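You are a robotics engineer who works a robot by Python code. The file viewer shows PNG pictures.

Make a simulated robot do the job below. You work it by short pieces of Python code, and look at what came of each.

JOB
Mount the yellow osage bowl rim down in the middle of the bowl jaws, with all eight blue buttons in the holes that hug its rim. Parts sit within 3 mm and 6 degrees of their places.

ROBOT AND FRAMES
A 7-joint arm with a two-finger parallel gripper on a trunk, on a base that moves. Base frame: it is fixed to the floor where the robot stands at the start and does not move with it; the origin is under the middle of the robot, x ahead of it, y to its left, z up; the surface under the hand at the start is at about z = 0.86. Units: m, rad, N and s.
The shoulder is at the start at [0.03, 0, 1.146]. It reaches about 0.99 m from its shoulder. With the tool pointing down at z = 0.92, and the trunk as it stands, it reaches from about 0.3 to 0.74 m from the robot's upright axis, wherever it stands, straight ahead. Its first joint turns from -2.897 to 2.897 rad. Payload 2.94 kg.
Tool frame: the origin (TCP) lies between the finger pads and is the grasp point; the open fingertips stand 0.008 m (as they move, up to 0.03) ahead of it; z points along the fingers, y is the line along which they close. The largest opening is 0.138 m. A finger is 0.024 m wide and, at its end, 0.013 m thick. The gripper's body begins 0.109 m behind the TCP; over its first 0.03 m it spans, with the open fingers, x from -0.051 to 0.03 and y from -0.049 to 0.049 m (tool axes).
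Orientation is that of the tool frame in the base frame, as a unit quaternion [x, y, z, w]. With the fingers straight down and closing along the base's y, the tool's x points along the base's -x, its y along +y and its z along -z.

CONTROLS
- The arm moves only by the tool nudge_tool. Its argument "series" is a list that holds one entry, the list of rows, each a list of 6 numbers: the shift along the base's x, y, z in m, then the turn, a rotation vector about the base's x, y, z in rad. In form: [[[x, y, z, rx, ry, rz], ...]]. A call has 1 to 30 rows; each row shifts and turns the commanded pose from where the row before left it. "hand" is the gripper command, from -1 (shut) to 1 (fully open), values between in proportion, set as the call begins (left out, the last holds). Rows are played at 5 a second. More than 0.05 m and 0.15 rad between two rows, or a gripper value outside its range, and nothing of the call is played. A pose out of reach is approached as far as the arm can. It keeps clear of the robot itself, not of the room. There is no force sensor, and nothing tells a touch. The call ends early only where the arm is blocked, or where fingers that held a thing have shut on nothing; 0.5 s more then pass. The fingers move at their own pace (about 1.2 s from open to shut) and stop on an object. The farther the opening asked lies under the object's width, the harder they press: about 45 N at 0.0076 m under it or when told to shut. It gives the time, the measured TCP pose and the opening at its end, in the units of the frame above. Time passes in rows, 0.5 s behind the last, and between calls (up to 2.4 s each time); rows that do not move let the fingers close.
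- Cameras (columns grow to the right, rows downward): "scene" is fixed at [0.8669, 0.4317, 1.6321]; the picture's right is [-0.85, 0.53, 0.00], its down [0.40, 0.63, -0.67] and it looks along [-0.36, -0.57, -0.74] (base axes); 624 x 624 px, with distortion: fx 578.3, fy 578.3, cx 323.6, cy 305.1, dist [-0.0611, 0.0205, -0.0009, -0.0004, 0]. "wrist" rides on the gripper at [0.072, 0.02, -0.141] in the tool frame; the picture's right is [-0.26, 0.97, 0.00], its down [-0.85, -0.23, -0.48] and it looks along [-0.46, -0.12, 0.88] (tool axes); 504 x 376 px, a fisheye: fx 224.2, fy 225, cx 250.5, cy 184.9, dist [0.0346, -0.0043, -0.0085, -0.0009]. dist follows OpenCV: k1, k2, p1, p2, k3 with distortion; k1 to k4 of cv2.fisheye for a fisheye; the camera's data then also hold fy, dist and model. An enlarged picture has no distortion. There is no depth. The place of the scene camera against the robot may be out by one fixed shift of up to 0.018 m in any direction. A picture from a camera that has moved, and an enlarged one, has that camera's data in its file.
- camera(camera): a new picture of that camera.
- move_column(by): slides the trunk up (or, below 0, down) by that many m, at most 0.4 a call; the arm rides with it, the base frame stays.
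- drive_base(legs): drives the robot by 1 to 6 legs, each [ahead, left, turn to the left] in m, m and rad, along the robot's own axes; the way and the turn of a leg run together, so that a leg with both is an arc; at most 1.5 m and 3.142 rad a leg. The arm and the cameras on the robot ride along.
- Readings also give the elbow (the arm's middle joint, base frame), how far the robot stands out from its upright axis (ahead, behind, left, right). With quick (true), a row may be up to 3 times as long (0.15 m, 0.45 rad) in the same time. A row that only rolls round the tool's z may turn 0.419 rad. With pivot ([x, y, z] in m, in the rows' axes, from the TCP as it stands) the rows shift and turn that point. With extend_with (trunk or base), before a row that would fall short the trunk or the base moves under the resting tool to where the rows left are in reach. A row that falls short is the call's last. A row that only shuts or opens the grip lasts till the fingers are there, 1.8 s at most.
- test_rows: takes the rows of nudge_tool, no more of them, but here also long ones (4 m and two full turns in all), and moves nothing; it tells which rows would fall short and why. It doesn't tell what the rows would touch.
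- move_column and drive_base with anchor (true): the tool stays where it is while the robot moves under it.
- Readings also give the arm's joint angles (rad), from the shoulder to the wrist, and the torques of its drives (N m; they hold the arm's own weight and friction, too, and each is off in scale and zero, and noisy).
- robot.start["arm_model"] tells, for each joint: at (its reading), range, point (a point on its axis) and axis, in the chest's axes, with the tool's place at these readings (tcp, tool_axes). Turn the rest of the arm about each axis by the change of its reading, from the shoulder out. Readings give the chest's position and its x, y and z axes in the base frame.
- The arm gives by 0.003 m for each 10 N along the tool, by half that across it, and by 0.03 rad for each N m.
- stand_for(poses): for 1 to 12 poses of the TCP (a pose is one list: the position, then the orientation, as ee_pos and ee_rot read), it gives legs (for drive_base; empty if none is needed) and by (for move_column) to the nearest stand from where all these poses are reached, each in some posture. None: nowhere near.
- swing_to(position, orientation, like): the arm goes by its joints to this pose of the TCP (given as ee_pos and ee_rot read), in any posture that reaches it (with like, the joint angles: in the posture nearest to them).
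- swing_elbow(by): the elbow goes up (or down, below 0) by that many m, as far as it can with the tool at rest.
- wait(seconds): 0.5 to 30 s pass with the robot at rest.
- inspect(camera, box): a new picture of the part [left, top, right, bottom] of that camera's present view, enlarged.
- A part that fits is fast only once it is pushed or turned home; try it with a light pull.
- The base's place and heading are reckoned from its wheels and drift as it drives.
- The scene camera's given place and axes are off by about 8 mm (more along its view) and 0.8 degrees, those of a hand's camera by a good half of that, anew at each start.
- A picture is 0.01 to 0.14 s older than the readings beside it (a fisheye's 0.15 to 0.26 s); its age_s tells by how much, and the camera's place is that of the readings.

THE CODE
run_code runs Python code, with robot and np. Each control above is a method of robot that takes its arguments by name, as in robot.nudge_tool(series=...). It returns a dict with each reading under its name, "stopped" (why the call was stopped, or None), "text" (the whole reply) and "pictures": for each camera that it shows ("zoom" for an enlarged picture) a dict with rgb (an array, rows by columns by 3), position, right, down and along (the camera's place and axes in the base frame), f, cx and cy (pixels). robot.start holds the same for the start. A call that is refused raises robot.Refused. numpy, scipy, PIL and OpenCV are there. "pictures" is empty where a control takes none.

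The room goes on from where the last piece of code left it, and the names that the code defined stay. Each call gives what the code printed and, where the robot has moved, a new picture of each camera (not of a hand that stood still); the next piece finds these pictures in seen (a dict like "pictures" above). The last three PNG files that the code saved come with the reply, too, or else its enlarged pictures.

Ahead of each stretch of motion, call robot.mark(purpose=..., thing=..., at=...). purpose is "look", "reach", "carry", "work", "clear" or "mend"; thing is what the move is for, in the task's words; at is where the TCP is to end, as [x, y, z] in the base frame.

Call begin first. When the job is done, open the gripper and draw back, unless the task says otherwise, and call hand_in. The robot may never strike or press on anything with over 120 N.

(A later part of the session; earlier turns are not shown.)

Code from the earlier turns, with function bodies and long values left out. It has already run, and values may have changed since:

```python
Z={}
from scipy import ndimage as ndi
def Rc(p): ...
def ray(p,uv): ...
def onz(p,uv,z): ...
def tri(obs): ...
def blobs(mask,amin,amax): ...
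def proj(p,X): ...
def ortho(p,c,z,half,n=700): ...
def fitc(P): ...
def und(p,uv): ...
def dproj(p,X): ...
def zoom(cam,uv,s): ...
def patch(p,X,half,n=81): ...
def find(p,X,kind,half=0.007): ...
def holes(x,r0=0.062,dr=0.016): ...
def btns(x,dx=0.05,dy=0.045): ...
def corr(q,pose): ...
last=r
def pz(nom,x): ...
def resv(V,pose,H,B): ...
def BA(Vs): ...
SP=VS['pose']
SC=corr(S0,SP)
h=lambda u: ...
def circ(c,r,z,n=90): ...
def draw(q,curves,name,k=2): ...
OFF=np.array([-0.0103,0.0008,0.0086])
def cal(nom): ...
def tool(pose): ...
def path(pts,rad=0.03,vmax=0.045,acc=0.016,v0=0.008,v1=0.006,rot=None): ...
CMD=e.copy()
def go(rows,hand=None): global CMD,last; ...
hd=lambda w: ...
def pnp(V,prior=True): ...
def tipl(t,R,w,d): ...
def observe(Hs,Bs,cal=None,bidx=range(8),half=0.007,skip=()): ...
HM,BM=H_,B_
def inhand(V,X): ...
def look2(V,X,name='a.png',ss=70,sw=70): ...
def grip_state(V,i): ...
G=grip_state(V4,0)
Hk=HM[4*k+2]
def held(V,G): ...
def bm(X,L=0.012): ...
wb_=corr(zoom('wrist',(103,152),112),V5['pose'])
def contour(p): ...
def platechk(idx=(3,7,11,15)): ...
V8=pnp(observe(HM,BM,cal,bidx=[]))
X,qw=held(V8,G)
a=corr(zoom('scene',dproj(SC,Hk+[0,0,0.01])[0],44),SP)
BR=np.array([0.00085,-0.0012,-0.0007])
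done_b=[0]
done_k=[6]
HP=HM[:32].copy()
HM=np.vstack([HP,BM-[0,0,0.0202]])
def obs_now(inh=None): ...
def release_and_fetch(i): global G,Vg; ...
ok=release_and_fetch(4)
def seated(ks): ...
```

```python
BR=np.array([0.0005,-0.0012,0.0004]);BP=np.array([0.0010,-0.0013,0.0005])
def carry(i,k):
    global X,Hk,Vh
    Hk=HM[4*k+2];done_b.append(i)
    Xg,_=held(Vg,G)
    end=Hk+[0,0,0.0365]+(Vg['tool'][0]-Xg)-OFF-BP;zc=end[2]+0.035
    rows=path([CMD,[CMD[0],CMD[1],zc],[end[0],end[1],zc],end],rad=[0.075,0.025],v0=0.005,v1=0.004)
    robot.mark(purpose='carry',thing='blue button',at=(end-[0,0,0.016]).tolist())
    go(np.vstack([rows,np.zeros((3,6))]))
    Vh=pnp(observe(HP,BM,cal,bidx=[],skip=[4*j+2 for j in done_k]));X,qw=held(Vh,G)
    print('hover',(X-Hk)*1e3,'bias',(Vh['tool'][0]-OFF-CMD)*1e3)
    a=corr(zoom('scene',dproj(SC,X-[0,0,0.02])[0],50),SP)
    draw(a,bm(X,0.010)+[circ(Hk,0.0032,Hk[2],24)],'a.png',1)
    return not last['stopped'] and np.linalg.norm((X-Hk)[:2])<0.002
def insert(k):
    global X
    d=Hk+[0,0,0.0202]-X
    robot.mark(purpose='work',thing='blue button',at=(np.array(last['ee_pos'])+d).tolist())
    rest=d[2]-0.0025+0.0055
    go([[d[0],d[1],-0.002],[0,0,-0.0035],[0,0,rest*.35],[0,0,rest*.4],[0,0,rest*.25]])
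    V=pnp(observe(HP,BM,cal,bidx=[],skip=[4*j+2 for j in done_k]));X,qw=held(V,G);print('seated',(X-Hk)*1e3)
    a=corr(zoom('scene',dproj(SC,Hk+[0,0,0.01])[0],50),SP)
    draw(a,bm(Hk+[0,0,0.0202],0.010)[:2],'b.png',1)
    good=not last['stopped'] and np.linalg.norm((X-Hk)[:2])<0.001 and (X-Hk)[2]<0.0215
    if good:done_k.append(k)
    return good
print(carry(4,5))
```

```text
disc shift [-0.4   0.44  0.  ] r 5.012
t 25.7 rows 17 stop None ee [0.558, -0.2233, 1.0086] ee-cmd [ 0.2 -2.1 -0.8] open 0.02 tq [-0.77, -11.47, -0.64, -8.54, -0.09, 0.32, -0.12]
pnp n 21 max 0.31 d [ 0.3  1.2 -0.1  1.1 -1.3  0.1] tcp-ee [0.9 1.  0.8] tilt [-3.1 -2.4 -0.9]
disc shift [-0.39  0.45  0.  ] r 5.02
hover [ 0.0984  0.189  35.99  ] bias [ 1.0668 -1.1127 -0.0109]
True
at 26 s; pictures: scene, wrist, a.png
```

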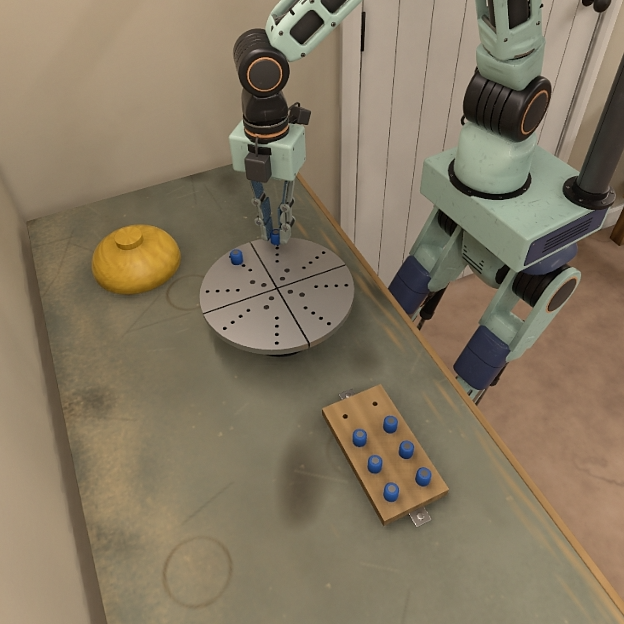

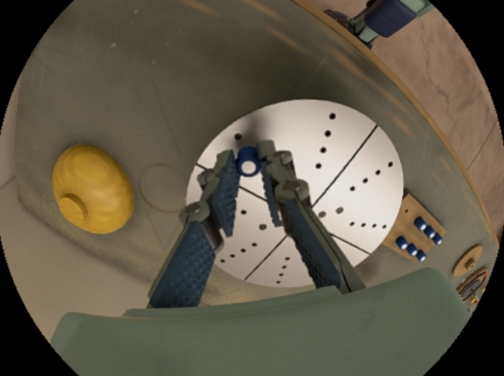

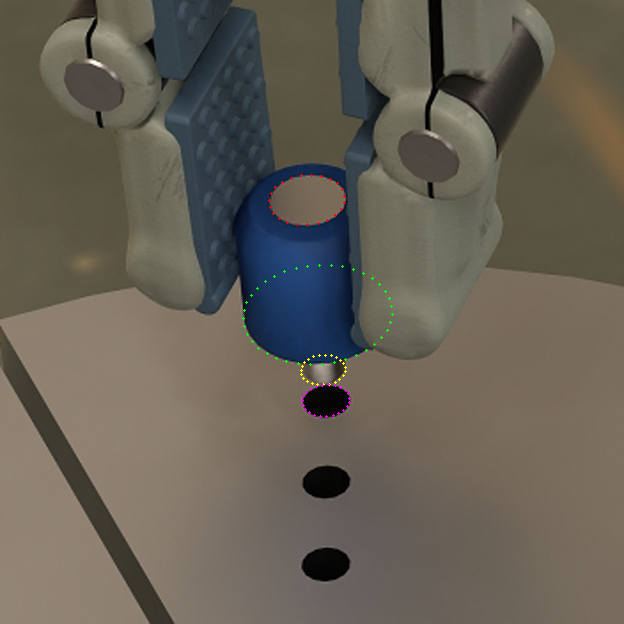

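```python
ok=insert(5) and release_and_fetch(1)
if ok:
    seated(done_k);ok=carry(1,7)
print(ok)
```

```text
t 27.0 rows 5 stop None ee [0.5578, -0.2224, 0.9931] ee-cmd [ 0.1 -1.   2. ] open 0.02 tq [-1.13, -8.27, -0.69, -6.15, -0.06, -0.15, -0.12]
pnp n 21 max 0.3 d [ 1.   1.8  0.3 -0.6  0.8 -0.4] tcp-ee [0.9 0.4 0.6] tilt [-4.2 -2.3 -0.6]
disc shift [-0.39  0.45  0.  ] r 5.02
seated [-0.0946  0.501  20.2626]
t 27.6 rows 1 stop None ee [0.5578, -0.2213, 0.9896] ee-cmd [ 0.1  0.1 -1.5] open 0.0356 tq [-0.66, -11.68, -0.87, -7.93, -0.16, 0.18, -0.09]
t 31.2 rows 17 stop None ee [0.5663, 0.1231, 0.9118] ee-cmd [-1.9 -1.4 -0.3] open 0.0356 tq [-1.1, -16.58, -0.68, -7.58, -0.12, 0.17, -0.09]
pnp n 3 max 0.02 d [ 0.9  0.7 -0.2  0.3  0.   0.2] tcp-ee [ 1.8 -0.1  0.9] tilt [-0.5 -0.2  0.3]
at grasp [-0.5795 -0.2489 14.1738] bias [-0.0795 -1.4489  0.5738]
t 32.2 rows 1 stop None ee [0.5662, 0.1231, 0.9117] ee-cmd [-2.  -1.4 -0.4] open 0.02 tq [-0.78, -16.89, -0.89, -7.8, -0.09, 0.25, -0.13]
pnp n 3 max 0.52 d [ 2.7 -3.1 -1.3 18.8  4.2 15.2] tcp-ee [ 2.6 -0.5  0.1] tilt [18.   4.1 15.4]
in hand [ -1.2062 -11.8995 163.2961] [-0.0074 -0.0729] [-0.0071 -0.0728]
hole 6 [-0.12  0.19]
hole 5 [-0.15  0.2 ]
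disc shift [-0.03 -0.01  0.  ] r 4.997
t 35.9 rows 18 stop None ee [0.6867, -0.1865, 1.0059] ee-cmd [ 0.8 -1.9 -1.5] open 0.02 tq [-0.94, -17.15, -1.78, -9.33, -0.13, 0.29, -0.11]
pnp n 19 max 0.32 d [ 0.3  2.  -0.1 -1.4 -1.1  1.4] tcp-ee [0.6 1.4 1. ] tilt [ 0.4  0.5 -0.4]
disc shift [-0.02 -0.01  0.  ] r 4.97
hover [ 0.4597  0.5676 35.499 ] bias [ 1.3899 -0.498  -0.4914]
True
at 36 s; pictures: scene, wrist, b.png, a.png
```

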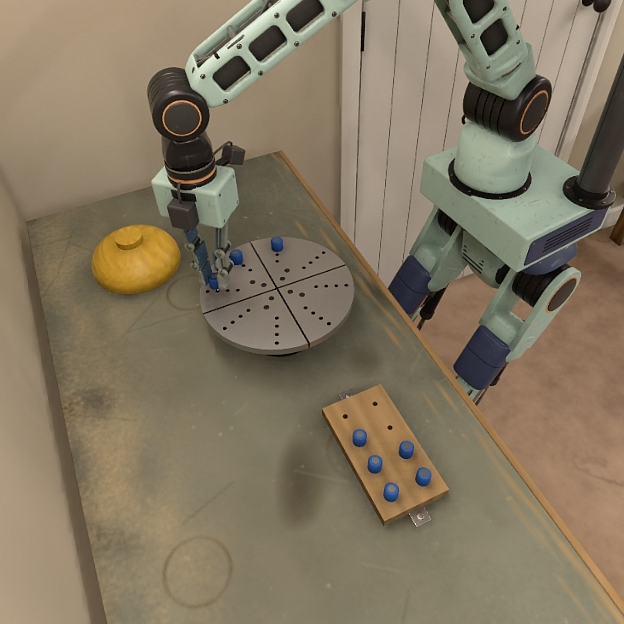

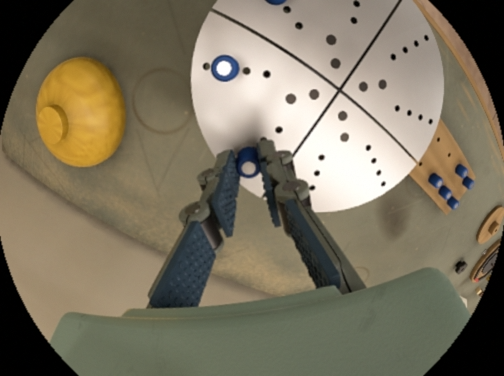

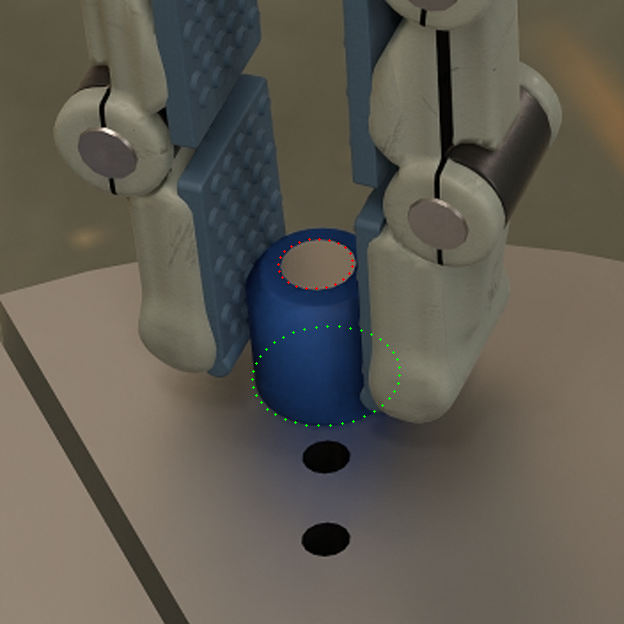

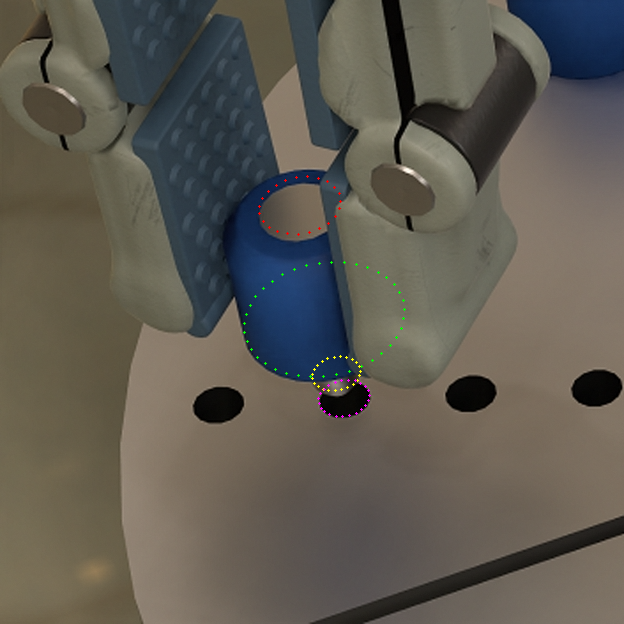

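```python
def refine(V,X):
    global G
    a=corr(zoom('scene',dproj(SC,X-[0,0,0.02])[0],50),SP);im=a['rgb'].astype(np.float32)
    u=X-V['pose'][0];u/=np.linalg.norm(u);bl=im[...,2]-im[...,0];sc=[];ss=np.arange(-0.003,0.00301,0.00005)
    for s in ss:
        Y=X+u*s;v=[]
        for r_ in (0.0048,0.0052):
            uv=proj(a,circ(Y,r_,Y[2],120));v.append(ndi.map_coordinates(im[...,0],uv[:,::-1].T,order=1))
        sc.append(np.clip(v[0]-v[1],0,None).sum())
    sc=ndi.gaussian_filter1d(np.array(sc),2);s=ss[np.argmax(sc)];Y=X+u*s;print('depth fix',round(s*1e3,2),'score',round(sc.max()))
    G=inhand(V,Y);draw(a,bm(Y,0.010)+[circ(Hk,0.0032,Hk[2],24)],'a.png',1);print('refined',(Y-Hk)*1e3);return Y
X=refine(Vh,X)
```

```text
depth fix 0.95 score 5017
refined [ 0.8213  0.7278 34.6352]
at 36 s; pictures: a.png
```

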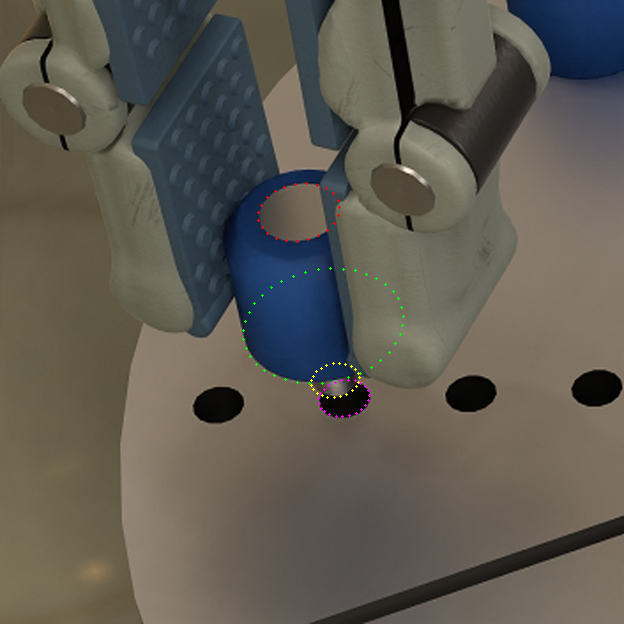

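```python
BR=np.array([0.0002,-0.0013,0.0005]);BP=np.array([0.0012,-0.0009,0.0])
def release_and_fetch(i):
    global G,Vg
    robot.mark(purpose='clear',thing='blue button',at=(CMD+[0,0,0.04]).tolist())
    go([[0,0,0]],hand=hd(0.036))
    end=BM[i]+[0,0,0.0148]-OFF-BR;zc=CMD[2]+0.055
    rows=path([CMD,[CMD[0],CMD[1],zc],[end[0],end[1],zc],end],rad=[0.033,0.08],v1=0.004)
    robot.mark(purpose='reach',thing='blue button',at=end.tolist())
    go(np.vstack([rows,np.zeros((2,6))]))
    V=obs_now();d=V['tool'][0]-BM[i];print('at grasp',d*1e3,'bias',(V['tool'][0]-OFF-CMD)*1e3)
    Vg=V
    if last['stopped'] or np.linalg.norm(d[:2])>0.002 or abs(d[2]-0.0148)>0.002:print('NOT closing');return False
    go([[0,0,0]],hand=-1)
    G=inhand(V,BM[i]);return 0.018<last['opening']<0.021
def insert(k):
    global X
    d=Hk+[0,0,0.0202]-X
    robot.mark(purpose='work',thing='blue button',at=(np.array(last['ee_pos'])+d).tolist())
    rest=d[2]-0.002+0.0055
    go([[d[0],d[1],-0.002],[0,-0.0001,-0.0035],[0,-0.0001,rest*.35],[0,-0.0001,rest*.4],[0,0,rest*.25]])
    V=pnp(observe(HP,BM,cal,bidx=[],skip=[4*j+2 for j in done_k]));X,qw=held(V,G);print('seated',(X-Hk)*1e3)
    a=corr(zoom('scene',dproj(SC,Hk+[0,0,0.01])[0],50),SP)
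    draw(a,bm(Hk+[0,0,0.0202],0.010)[:2],'b.png',1)
    good=not last['stopped'] and np.linalg.norm((X-Hk)[:2])<0.001 and (X-Hk)[2]<0.0215
    if good:done_k.append(k)
    return good
def cycle(k,i,k2):
    global X
    ok=insert(k) and release_and_fetch(i)
    if ok:
        seated(done_k);ok=carry(i,k2);X=refine(Vh,X)
    print(ok)
cycle(7,5,4)
```

```text
t 37.1 rows 5 stop None ee [0.6855, -0.1867, 0.9916] ee-cmd [ 0.4 -1.1  0.7] open 0.02 tq [-0.96, -14.11, -0.87, -7.88, -0.19, 0.09, -0.07]
pnp n 17 max 0.26 d [ 0.5  1.2  2.2 -2.5  2.   0.2] tcp-ee [0.7 0.8 2.4] tilt [ 0.5  0.4 -0.2]
disc shift [ 0. -0.  0.] r 5.004
seated [-0.3077 -0.0825 21.7049]
False
at 37 s; pictures: scene, wrist, b.png
```

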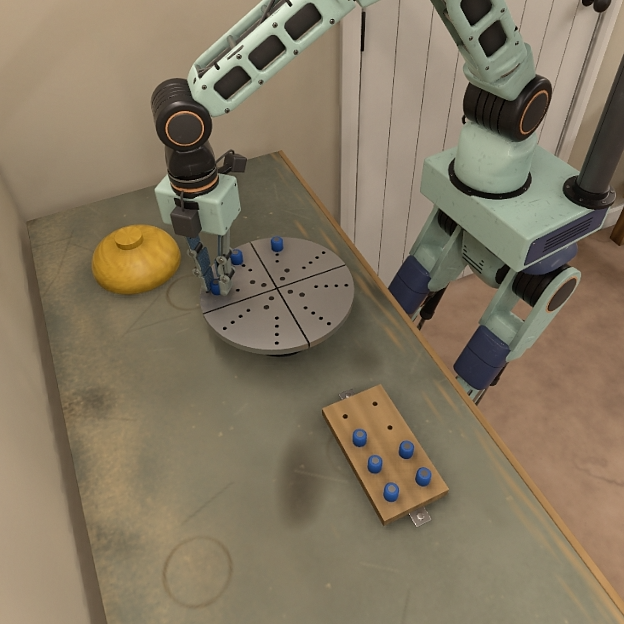

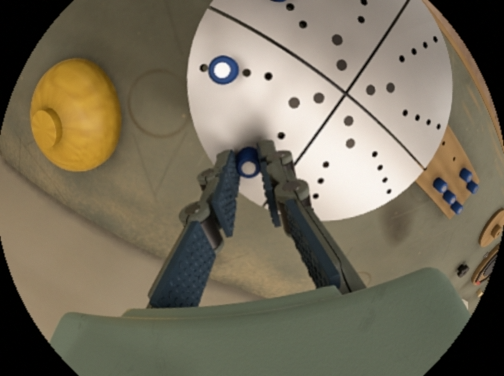

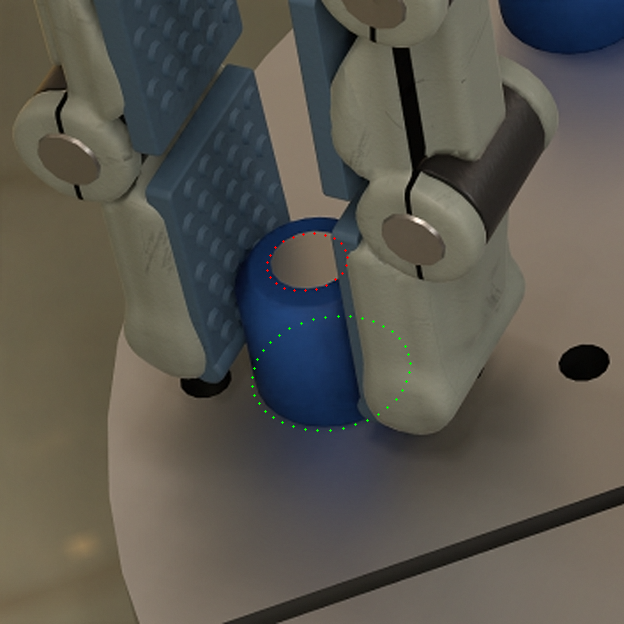

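```python
done_k.append(7)
def insert(k):
    global X
    d=Hk+[0,0,0.0202]-X
    robot.mark(purpose='work',thing='blue button',at=(np.array(last['ee_pos'])+d).tolist())
    rest=d[2]-0.0025+0.0055
    go([[d[0],d[1],-0.002],[0,-0.0001,-0.0035],[0,-0.0001,rest*.38],[0,0,rest*.42],[0,0,rest*.2]])
    V=pnp(observe(HP,BM,cal,bidx=[],skip=[4*j+2 for j in done_k]));X,qw=held(V,G);print('seated',(X-Hk)*1e3)
    a=corr(zoom('scene',dproj(SC,Hk+[0,0,0.01])[0],50),SP)
    draw(a,bm(Hk+[0,0,0.0202],0.010)[:2],'b.png',1)
    good=not last['stopped'] and np.linalg.norm((X-Hk)[:2])<0.001 and (X-Hk)[2]<0.022
    if good:done_k.append(k)
    return good
ok=release_and_fetch(5)
if ok:
    seated(done_k);ok=carry(5,4);X=refine(Vh,X)
print(ok)
```

```text
t 37.9 rows 1 stop None ee [0.6858, -0.187, 0.9898] ee-cmd [ 0.7 -1.4 -1.1] open 0.0357 tq [-0.92, -17.73, -1.54, -8.88, -0.12, 0.2, -0.12]
t 41.4 rows 17 stop None ee [0.6173, 0.1186, 0.9113] ee-cmd [-0.8 -0.4 -1.5] open 0.0357 tq [-1.01, -18.8, -1.25, -8.11, -0.11, 0.16, -0.13]
pnp n 3 max 0.1 d [-0.9  0.4 -0.1 -0.5 -0.9  1.1] tcp-ee [1.5 0.5 0.9] tilt [0.4 2.  0.3]
at grasp [ 0.4334  1.4294 13.7198] bias [ 0.6334  0.1294 -0.5802]
t 42.4 rows 1 stop None ee [0.6174, 0.1186, 0.9114] ee-cmd [-0.7 -0.4 -1.4] open 0.0202 tq [-1.01, -18.13, -1.07, -8.15, -0.1, 0.23, -0.11]
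hole 6 [-0.12  0.19]
hole 5 [-0.15  0.2 ]
hole 7 [-0.47 -0.22]
disc shift [-0.66  1.16  0.  ] r 5.009
t 45.9 rows 17 stop None ee [0.515, -0.1654, 1.0069] ee-cmd [ 0.9 -0.7 -1.4] open 0.0202 tq [-0.9, -9.65, -0.17, -8.69, -0.1, 0.29, -0.12]
pnp n 15 max 0.28 d [ 0.3  1.4 -0.2 -0.7 -0.8 -1.5] tcp-ee [ 0.  -0.2  0.5] tilt [ 0.6 -0.3 -0.9]
disc shift [-0.64  1.15  0.  ] r 5.01
hover [-0.1735 -0.033  35.6085] bias [ 0.9701 -0.9296 -0.8902]
depth fix 0.25 score 9123
refined [-0.0796  0.0082 35.3805]
True
at 46 s; pictures: scene, wrist, a.png
```

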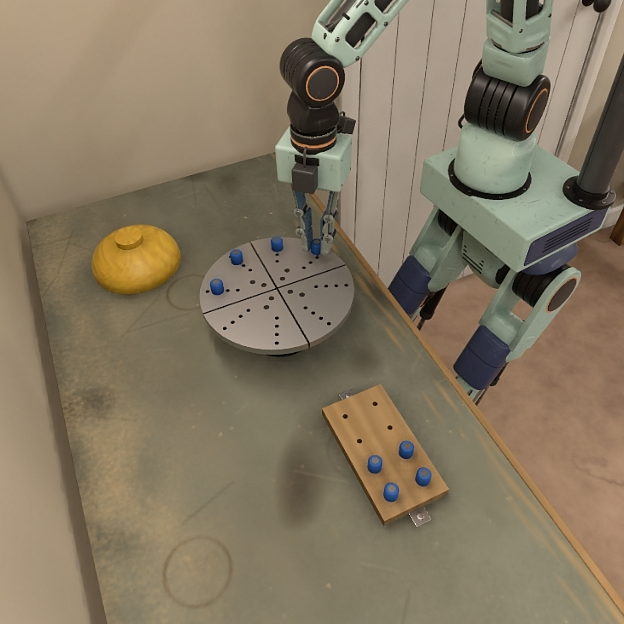

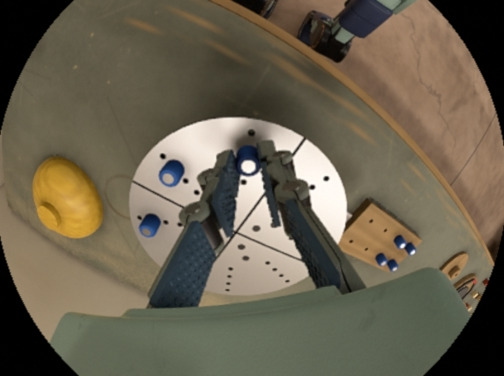

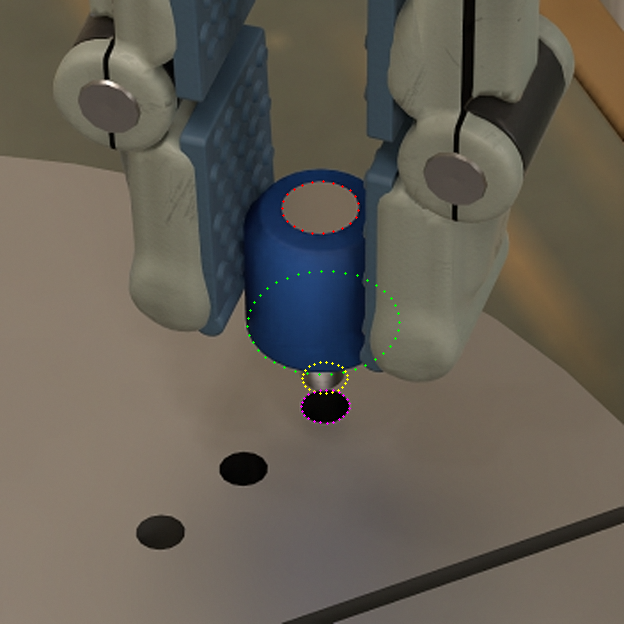

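```python
BR=np.array([0.0003,-0.0008,0.0001]);BP=np.array([0.0011,-0.0009,-0.0004])
cycle(4,2,0)
```

```text
t 47.1 rows 5 stop None ee [0.5148, -0.1648, 0.9919] ee-cmd [0.7 0.1 1.3] open 0.0202 tq [-0.81, -7.01, 0.06, -6.31, -0.09, -0.09, -0.06]
pnp n 15 max 0.32 d [ 0.4  0.8  2.5 -0.2  1.1  0.9] tcp-ee [ 0.1 -0.3  2. ] tilt [1.7 0.7 0.3]
disc shift [-0.  0.  0.] r 5.013
seated [-0.2342  0.4602 21.8376]
t 47.9 rows 1 stop None ee [0.5148, -0.1648, 0.989] ee-cmd [ 0.7  0.1 -1.6] open 0.0354 tq [-0.75, -9.82, -0.3, -7.84, -0.16, 0.25, -0.08]
t 51.4 rows 17 stop None ee [0.5732, 0.1676, 0.9119] ee-cmd [-0.2 -1.2 -1.3] open 0.0354 tq [-0.77, -18.44, -0.73, -7.87, -0.09, 0.18, -0.13]
pnp n 2 max 0.03 d [ 0.8  1.1  1.2  1.1 -1.2 -2.2] tcp-ee [0.7 1.3 1.4] tilt [-1.  -3.4 -1.1]
at grasp [ 0.2034  0.9111 14.7984] bias [0.5034 0.1111 0.0984]
t 52.4 rows 1 stop None ee [0.5732, 0.1677, 0.9119] ee-cmd [-0.2 -1.1 -1.3] open 0.0202 tq [-0.51, -17.79, -0.66, -8.15, -0.1, 0.27, -0.14]
hole 6 [-0.12  0.19]
hole 5 [-0.14  0.2 ]
hole 7 [-0.47 -0.22]
hole 4 [-0.24 -0.22]
disc shift [-0.38  0.75  0.  ] r 5.023
t 55.9 rows 17 stop None ee [0.6943, -0.1145, 1.0099] ee-cmd [-0.  -1.8  0.1] open 0.0202 tq [-0.59, -16.89, -1.21, -9.52, -0.08, 0.28, -0.08]
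pnp n 13 max 0.31 d [ 0.3  2.1  0.   1.8 -2.  -0.6] tcp-ee [0.5 0.8 0.8] tilt [-0.6 -2.2 -1.9]
disc shift [-0.35  0.74  0.  ] r 5.0
hover [-0.6122 -0.1342 37.7549] bias [ 0.4763 -1.0305  0.855 ]
depth fix 0.6 score 5661
refined [-0.3856 -0.0365 37.208 ]
True
at 56 s; pictures: scene, wrist, b.png, a.png
```

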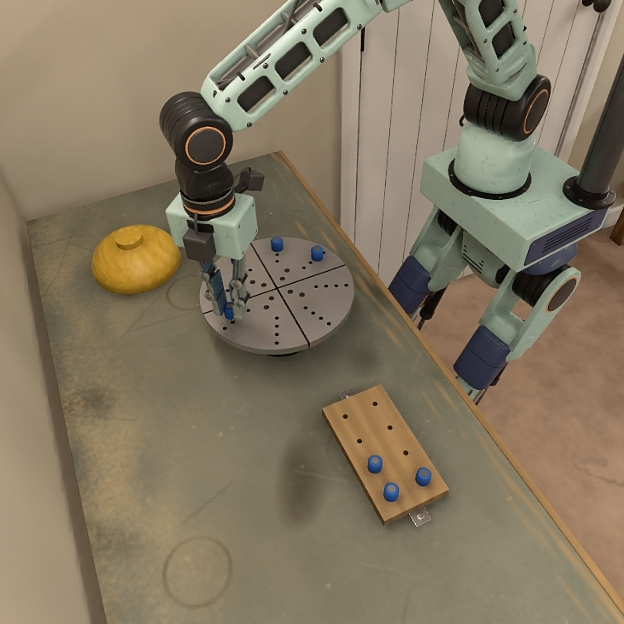

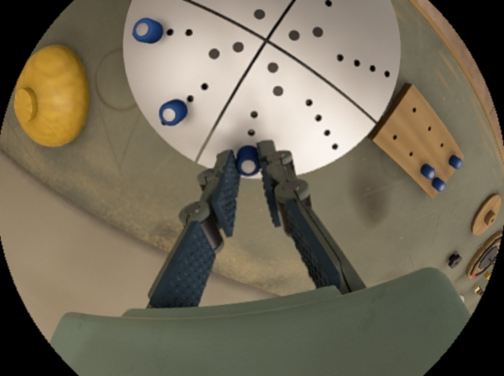

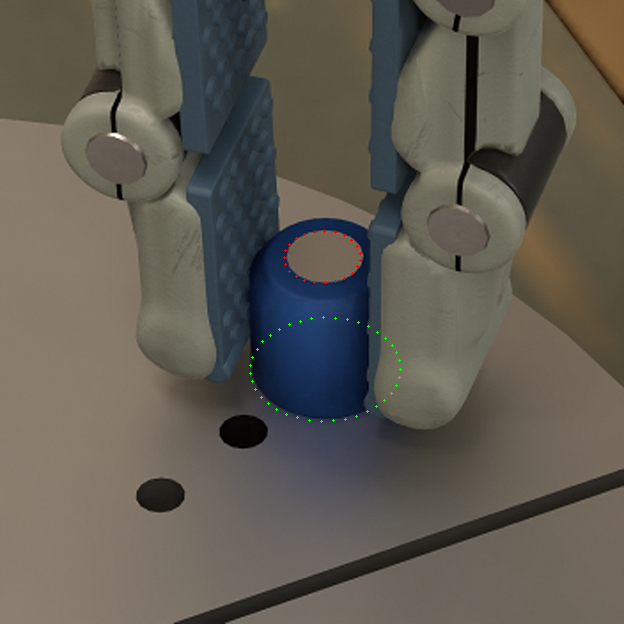

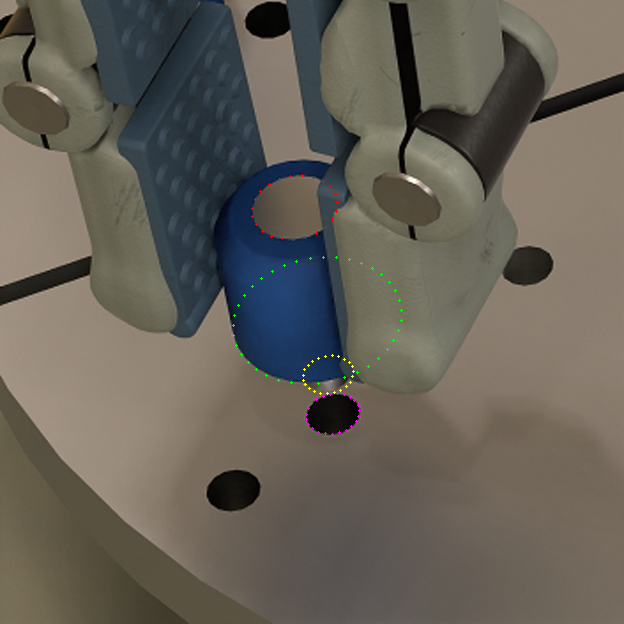

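```python
BR=np.array([0.0004,-0.0003,0.0001]);BP=np.array([0.0010,-0.0009,-0.0002])
cycle(0,6,3)
```

```text
t 57.1 rows 5 stop None ee [0.6948, -0.1145, 0.9922] ee-cmd [ 0.1 -1.6  1.9] open 0.0202 tq [-1.18, -14.01, -0.85, -7.24, -0.16, -0.3, -0.07]
pnp n 14 max 0.33 d [ 1.4  0.8  0.5 -1.   4.1  0.2] tcp-ee [0.9 1.2 2.1] tilt [-1.3  4.3 -2. ]
disc shift [0.01 0.01 0.  ] r 5.007
seated [ 0.4902  0.4264 20.8796]
t 57.9 rows 1 stop None ee [0.6959, -0.1125, 0.9895] ee-cmd [ 1.2  0.4 -0.8] open 0.0358 tq [-1.0, -18.09, -1.45, -9.0, -0.09, 0.25, -0.11]
t 61.2 rows 16 stop None ee [0.6226, 0.1627, 0.912] ee-cmd [-0.4 -0.  -1.2] open 0.0358 tq [-0.5, -19.58, -1.02, -8.21, -0.12, 0.18, -0.15]
pnp n 2 max 0.03 d [-0.4  1.3  0.1 -0.  -0.5  2.9] tcp-ee [0.  0.2 0.6] tilt [ 1.  -2.5 -1.4]
at grasp [-0.7337  0.4859 14.1543] bias [-0.3337  0.1859 -0.5457]
t 62.0 rows 1 stop None ee [0.6227, 0.1627, 0.9121] ee-cmd [-0.3 -0.  -1.1] open 0.0198 tq [-0.8, -19.02, -1.2, -8.59, -0.17, 0.26, -0.12]
hole 6 [-0.11  0.19]
hole 5 [-0.15  0.21]
hole 7 [-0.47 -0.22]
hole 4 [-0.24 -0.22]
hole 0 [ 0.25 -0.01]
disc shift [-0.31  1.16  0.  ] r 5.017
t 65.5 rows 17 stop None ee [0.5216, -0.0953, 1.0091] ee-cmd [ 0.8 -1.2  0.1] open 0.0198 tq [-0.94, -10.28, -0.09, -8.5, -0.16, 0.34, -0.05]
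pnp n 13 max 0.26 d [ 0.8 -0.1 -0.6 -1.7 -0.3 -0.2] tcp-ee [1.1 0.3 0.2] tilt [ 0.2 -1.8 -1.7]
disc shift [-0.29  1.16  0.  ] r 5.017
hover [ 0.8792 -0.0163 37.0132] bias [ 1.8676 -0.9043  0.3133]
depth fix 0.0 score 8030
refined [ 0.8792 -0.0163 37.0132]
True
at 66 s; pictures: scene, wrist, b.png, a.png
```

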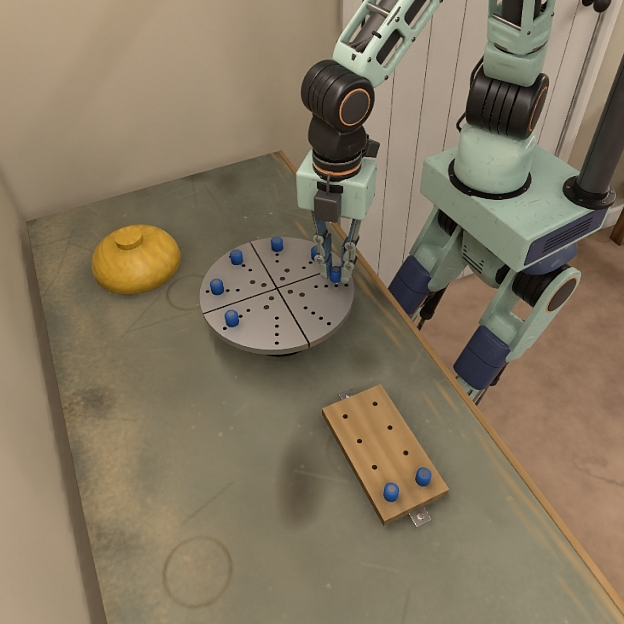

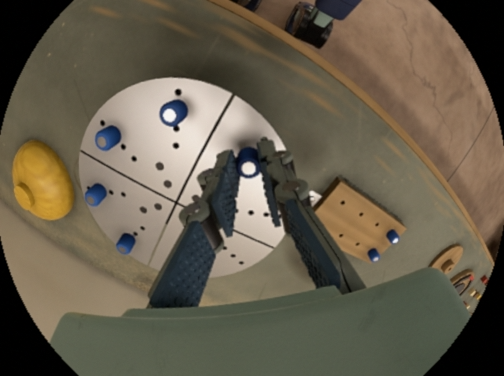

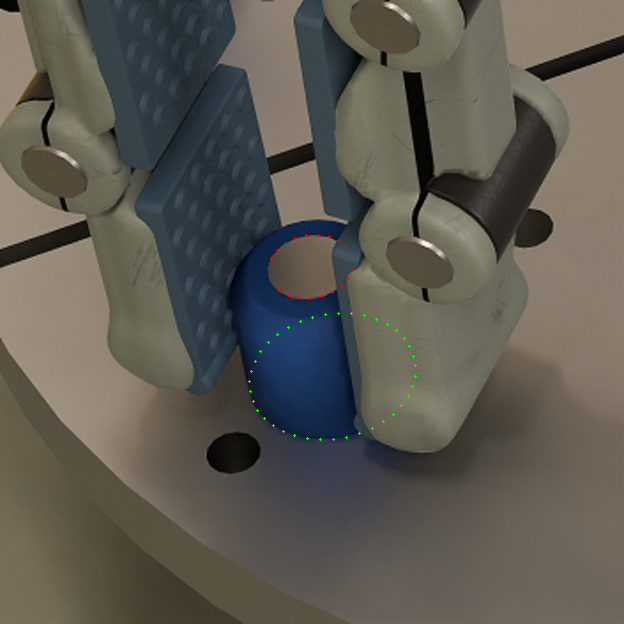

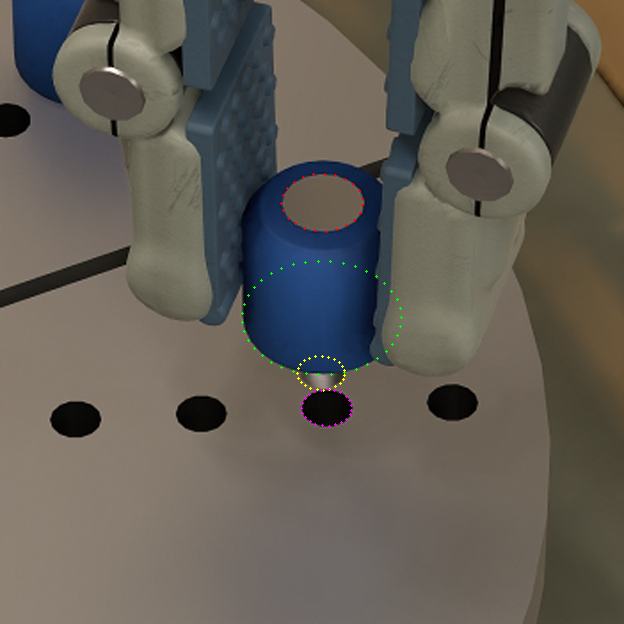

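```python
BR=np.array([0.0000,0.0003,-0.0002])
cycle(3,3,2)
```

```text
t 66.8 rows 5 stop None ee [0.5195, -0.0959, 0.9913] ee-cmd [-0.4 -1.6  1.7] open 0.0198 tq [-1.09, -7.42, -0.39, -6.77, -0.04, 0.29, -0.08]
pnp n 14 max 0.25 d [-0.9  0.9 -0.  -0.1 -1.2  1. ] tcp-ee [1.8 0.8 1.6] tilt [ 1.  -1.6 -1.8]
disc shift [-0.    0.01  0.  ] r 5.016
seated [-0.4666 -0.1307 20.6472]
t 67.4 rows 1 stop None ee [0.5195, -0.095, 0.9888] ee-cmd [-0.4 -0.7 -0.8] open 0.0355 tq [-0.43, -9.86, -0.28, -8.1, -0.06, 0.3, -0.15]
t 70.9 rows 17 stop None ee [0.5777, 0.213, 0.9116] ee-cmd [-1.   0.6 -1.9] open 0.0355 tq [-1.01, -19.55, -0.9, -8.56, -0.13, 0.19, -0.12]
pnp n 1 max 0.0 d [-0.1  0.4  0.   0.2  0.1  0.1] tcp-ee [ 1.  -0.8  1.7] tilt [-0.7 -2.6 -3.9]
at grasp [ 0.0115 -0.5476 14.8027] bias [ 0.0115 -0.2476 -0.1973]
t 71.9 rows 1 stop None ee [0.5782, 0.2125, 0.9128] ee-cmd [-0.5  0.1 -0.7] open 0.02 tq [-0.85, -19.27, -0.74, -8.52, -0.02, 0.27, -0.08]
hole 6 [-0.11  0.19]
hole 5 [-0.15  0.21]
hole 7 [-0.47 -0.22]
hole 4 [-0.24 -0.23]
hole 0 [ 0.25 -0.01]
hole 3 [-0.48 -0.21]
disc shift [-0.46 -0.67  0.  ] r 5.02
t 75.2 rows 16 stop None ee [0.5779, -0.0505, 1.0107] ee-cmd [-0.1 -2.   1.1] open 0.02 tq [-0.73, -12.56, -0.36, -8.53, -0.05, 0.18, -0.15]
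pnp n 15 max 0.25 d [ 0.5  0.4  1.4 -0.1  1.2  0.3] tcp-ee [0.8 1.4 0.2] tilt [-0.1 -1.  -2.1]
disc shift [-0.46 -0.67  0.  ] r 5.018
hover [-0.2848  0.2108 38.0351] bias [ 0.7331 -0.6926  1.3348]
depth fix 0.35 score 8178
refined [-0.1529  0.268  37.716 ]
True
at 75 s; pictures: scene, wrist, b.png, a.png
```

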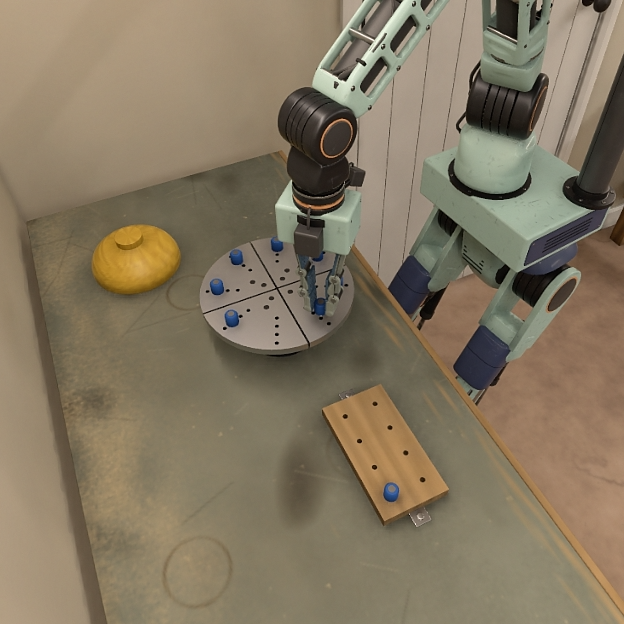

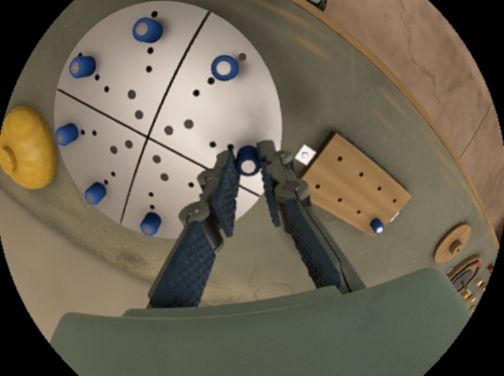

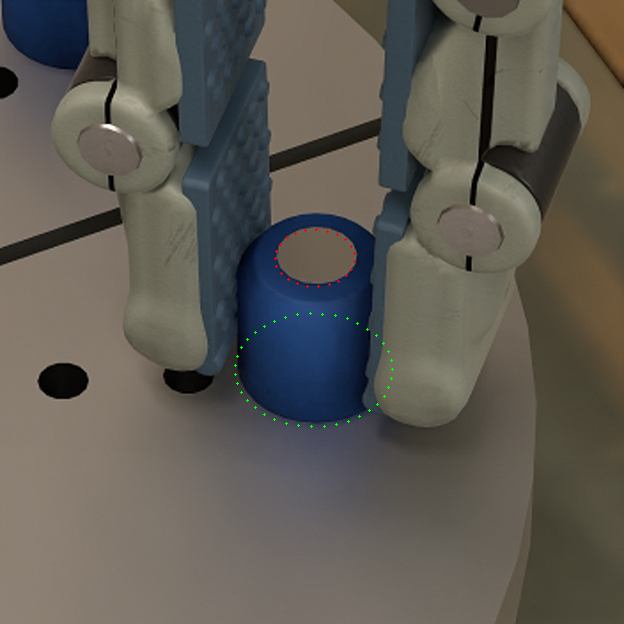

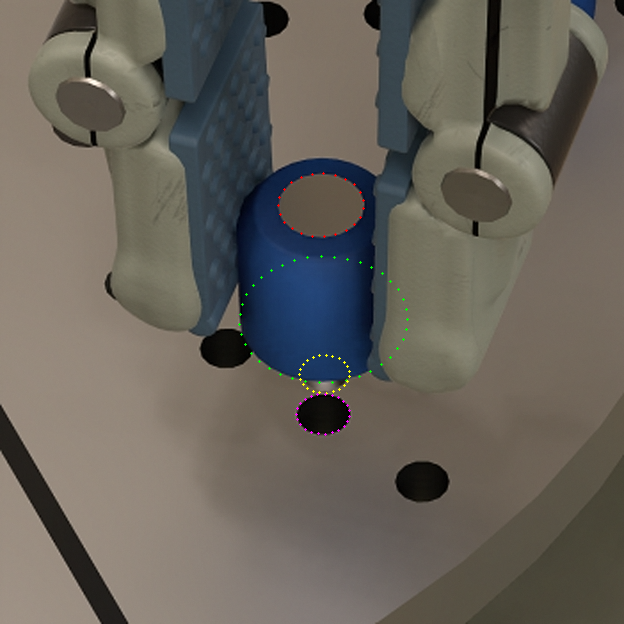

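```python
BR=np.array([0.0000,0.0001,-0.0002]);BP=np.array([0.0008,-0.0009,0.0005])
cycle(2,7,1)
```

```text
t 76.4 rows 5 stop None ee [0.5799, -0.0499, 0.9927] ee-cmd [ 1.8 -1.   3.1] open 0.02 tq [-0.73, -8.74, 0.44, -7.3, 0.35, -0.49, -0.18]
pnp n 15 max 0.36 d [ 1.2 -0.3  1.4  0.7  3.  -2.1] tcp-ee [-0.6  0.9  1.4] tilt [ 0.4  1.3 -2.3]
disc shift [-0.    0.01  0.  ] r 5.022
seated [ 0.391   0.4819 20.8699]
t 77.2 rows 1 stop None ee [0.5797, -0.0487, 0.9887] ee-cmd [ 1.6  0.2 -0.9] open 0.0354 tq [-0.64, -13.32, -0.65, -8.33, -0.09, 0.18, -0.13]
t 80.4 rows 15 stop None ee [0.6298, 0.2081, 0.9136] ee-cmd [1.4 1.1 0.1] open 0.0354 tq [-0.88, -20.03, -1.12, -9.15, -0.09, 0.33, -0.11]
pnp n 1 max 0.0 d [ 0.3  0.3  0.2  0.2 -0.2  0. ] tcp-ee [ 0.7 -1.5 -0.1] tilt [-0.7 -0.5 -1.8]
at grasp [ 2.1634 -0.5472 14.9985] bias [ 2.1634 -0.4472 -0.0015]
NOT closing
False
at 80 s; pictures: scene, wrist, b.png
```

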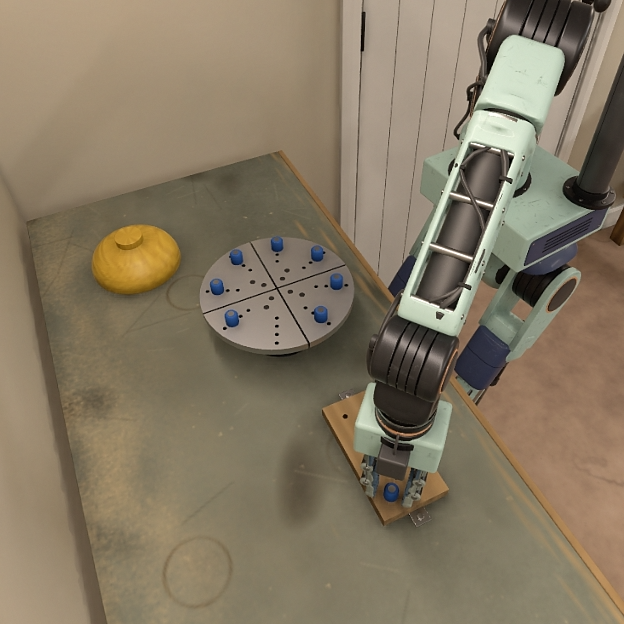

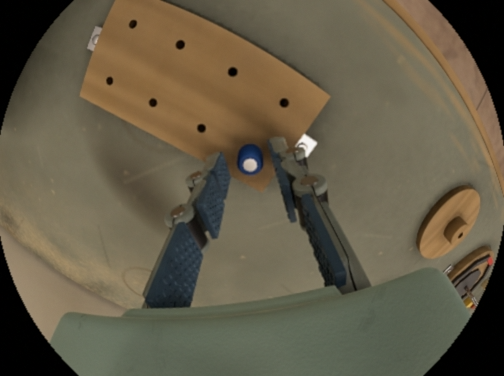

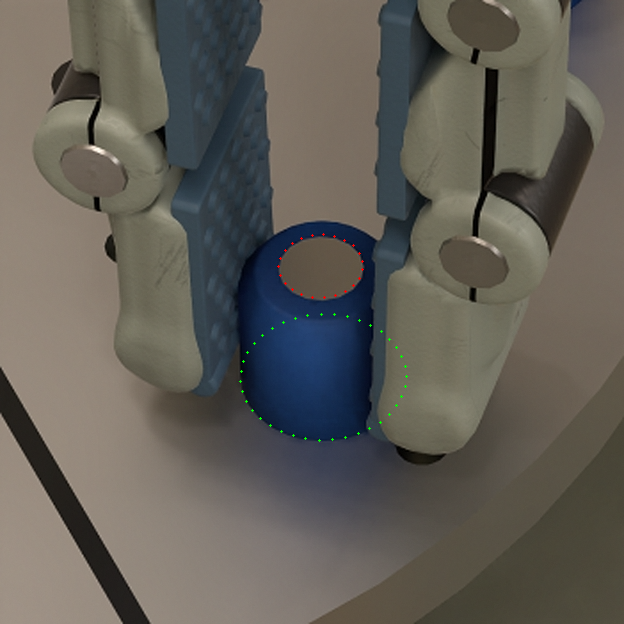

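```python
go([[-0.0017,0.0004,0],[0,0,0],[0,0,0],[0,0,0]],hand=-1)
if last['opening']>0.021:go([[0,0,0]],hand=-1)
Vg=obs_now();G=inhand(Vg,BM[7]);seated(done_k)
if 0.018<last['opening']<0.021:
    print(carry(7,1));X=refine(Vh,X)
```

```text
t 81.3 rows 4 stop None ee [0.6278, 0.2073, 0.9117] ee-cmd [ 1.1 -0.1 -1.8] open 0.0202 tq [-0.84, -20.29, -0.94, -9.35, -0.13, 0.29, -0.12]
pnp n 1 max 0.0 d [ 0.5  1.3  0.5  0.8 -0.4  0.2] tcp-ee [ 0.6 -0.5  0.9] tilt [ 0.5 -1.8 -0.7]
hole 6 [-0.12  0.18]
hole 5 [-0.15  0.21]
hole 7 [-0.47 -0.22]
hole 4 [-0.24 -0.22]
hole 0 [ 0.25 -0.01]
hole 3 [-0.48 -0.2 ]
hole 2 [0.15 0.23]
disc shift [-0.02  0.    0.  ] r 5.006
t 84.6 rows 16 stop None ee [0.6492, -0.0576, 1.0082] ee-cmd [-0.1 -0.7 -0. ] open 0.0202 tq [-0.96, -16.19, -0.78, -9.17, -0.09, 0.35, -0.08]
pnp n 11 max 0.31 d [ 0.2  1.2  0.5  0.7 -0.2  1.7] tcp-ee [ 1.2 -0.3  0.3] tilt [-0.7 -1.2 -2.3]
disc shift [ 0.   -0.01  0.  ] r 4.997
hover [ 0.3894 -0.0525 36.2951] bias [ 1.1793 -0.9217  0.2954]
True
depth fix 0.35 score 7084
refined [ 0.5226  0.0055 35.9767]
at 85 s; pictures: scene, wrist, a.png
```

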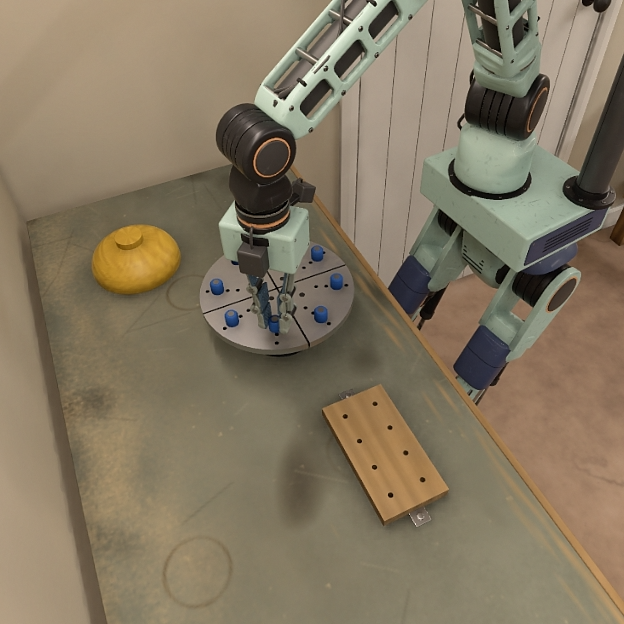

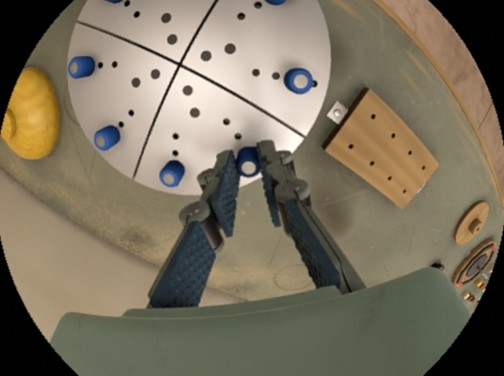

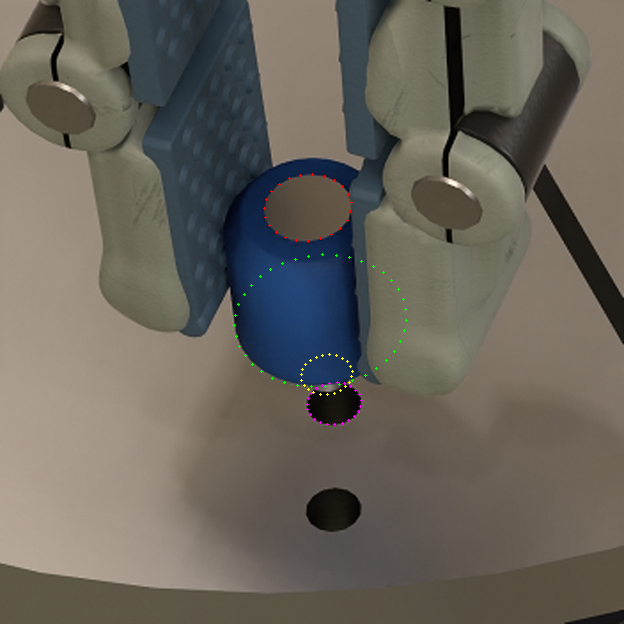

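```python
print(insert(1))
BC=np.array([0.7493,-0.4272]);ZT=0.869
ft=corr(Z['foot'],SP)
print(tri([(ft,(293,267)),(wb_,h((410,668)))]))
cv=[circ(BC,0.025,0.939,60),circ(BC,0.025,0.925,60),circ(BC,0.0825,ZT,120)]
draw(ft,cv,'a.png');draw(wb_,cv,'c.png')
```

```text
t 85.8 rows 5 stop None ee [0.6491, -0.0588, 0.9927] ee-cmd [ 0.4 -1.7  2.8] open 0.0202 tq [-1.13, -13.19, -0.79, -7.55, -0.1, -0.01, -0.06]
pnp n 9 max 0.11 d [ 0.3  0.4  3.   0.  -1.2  0.3] tcp-ee [0.6 1.3 1.8] tilt [-0.6 -3.  -2.1]
disc shift [0.01 0.   0.  ] r 5.01
seated [-0.2052  0.4044 22.005 ]
False
(array([ 0.7488, -0.427 ,  0.938 ]), [np.float64(0.00017175587354186774), np.float64(0.0001717558735415977)])
at 86 s; pictures: scene, wrist, b.png, a.png, c.png
```

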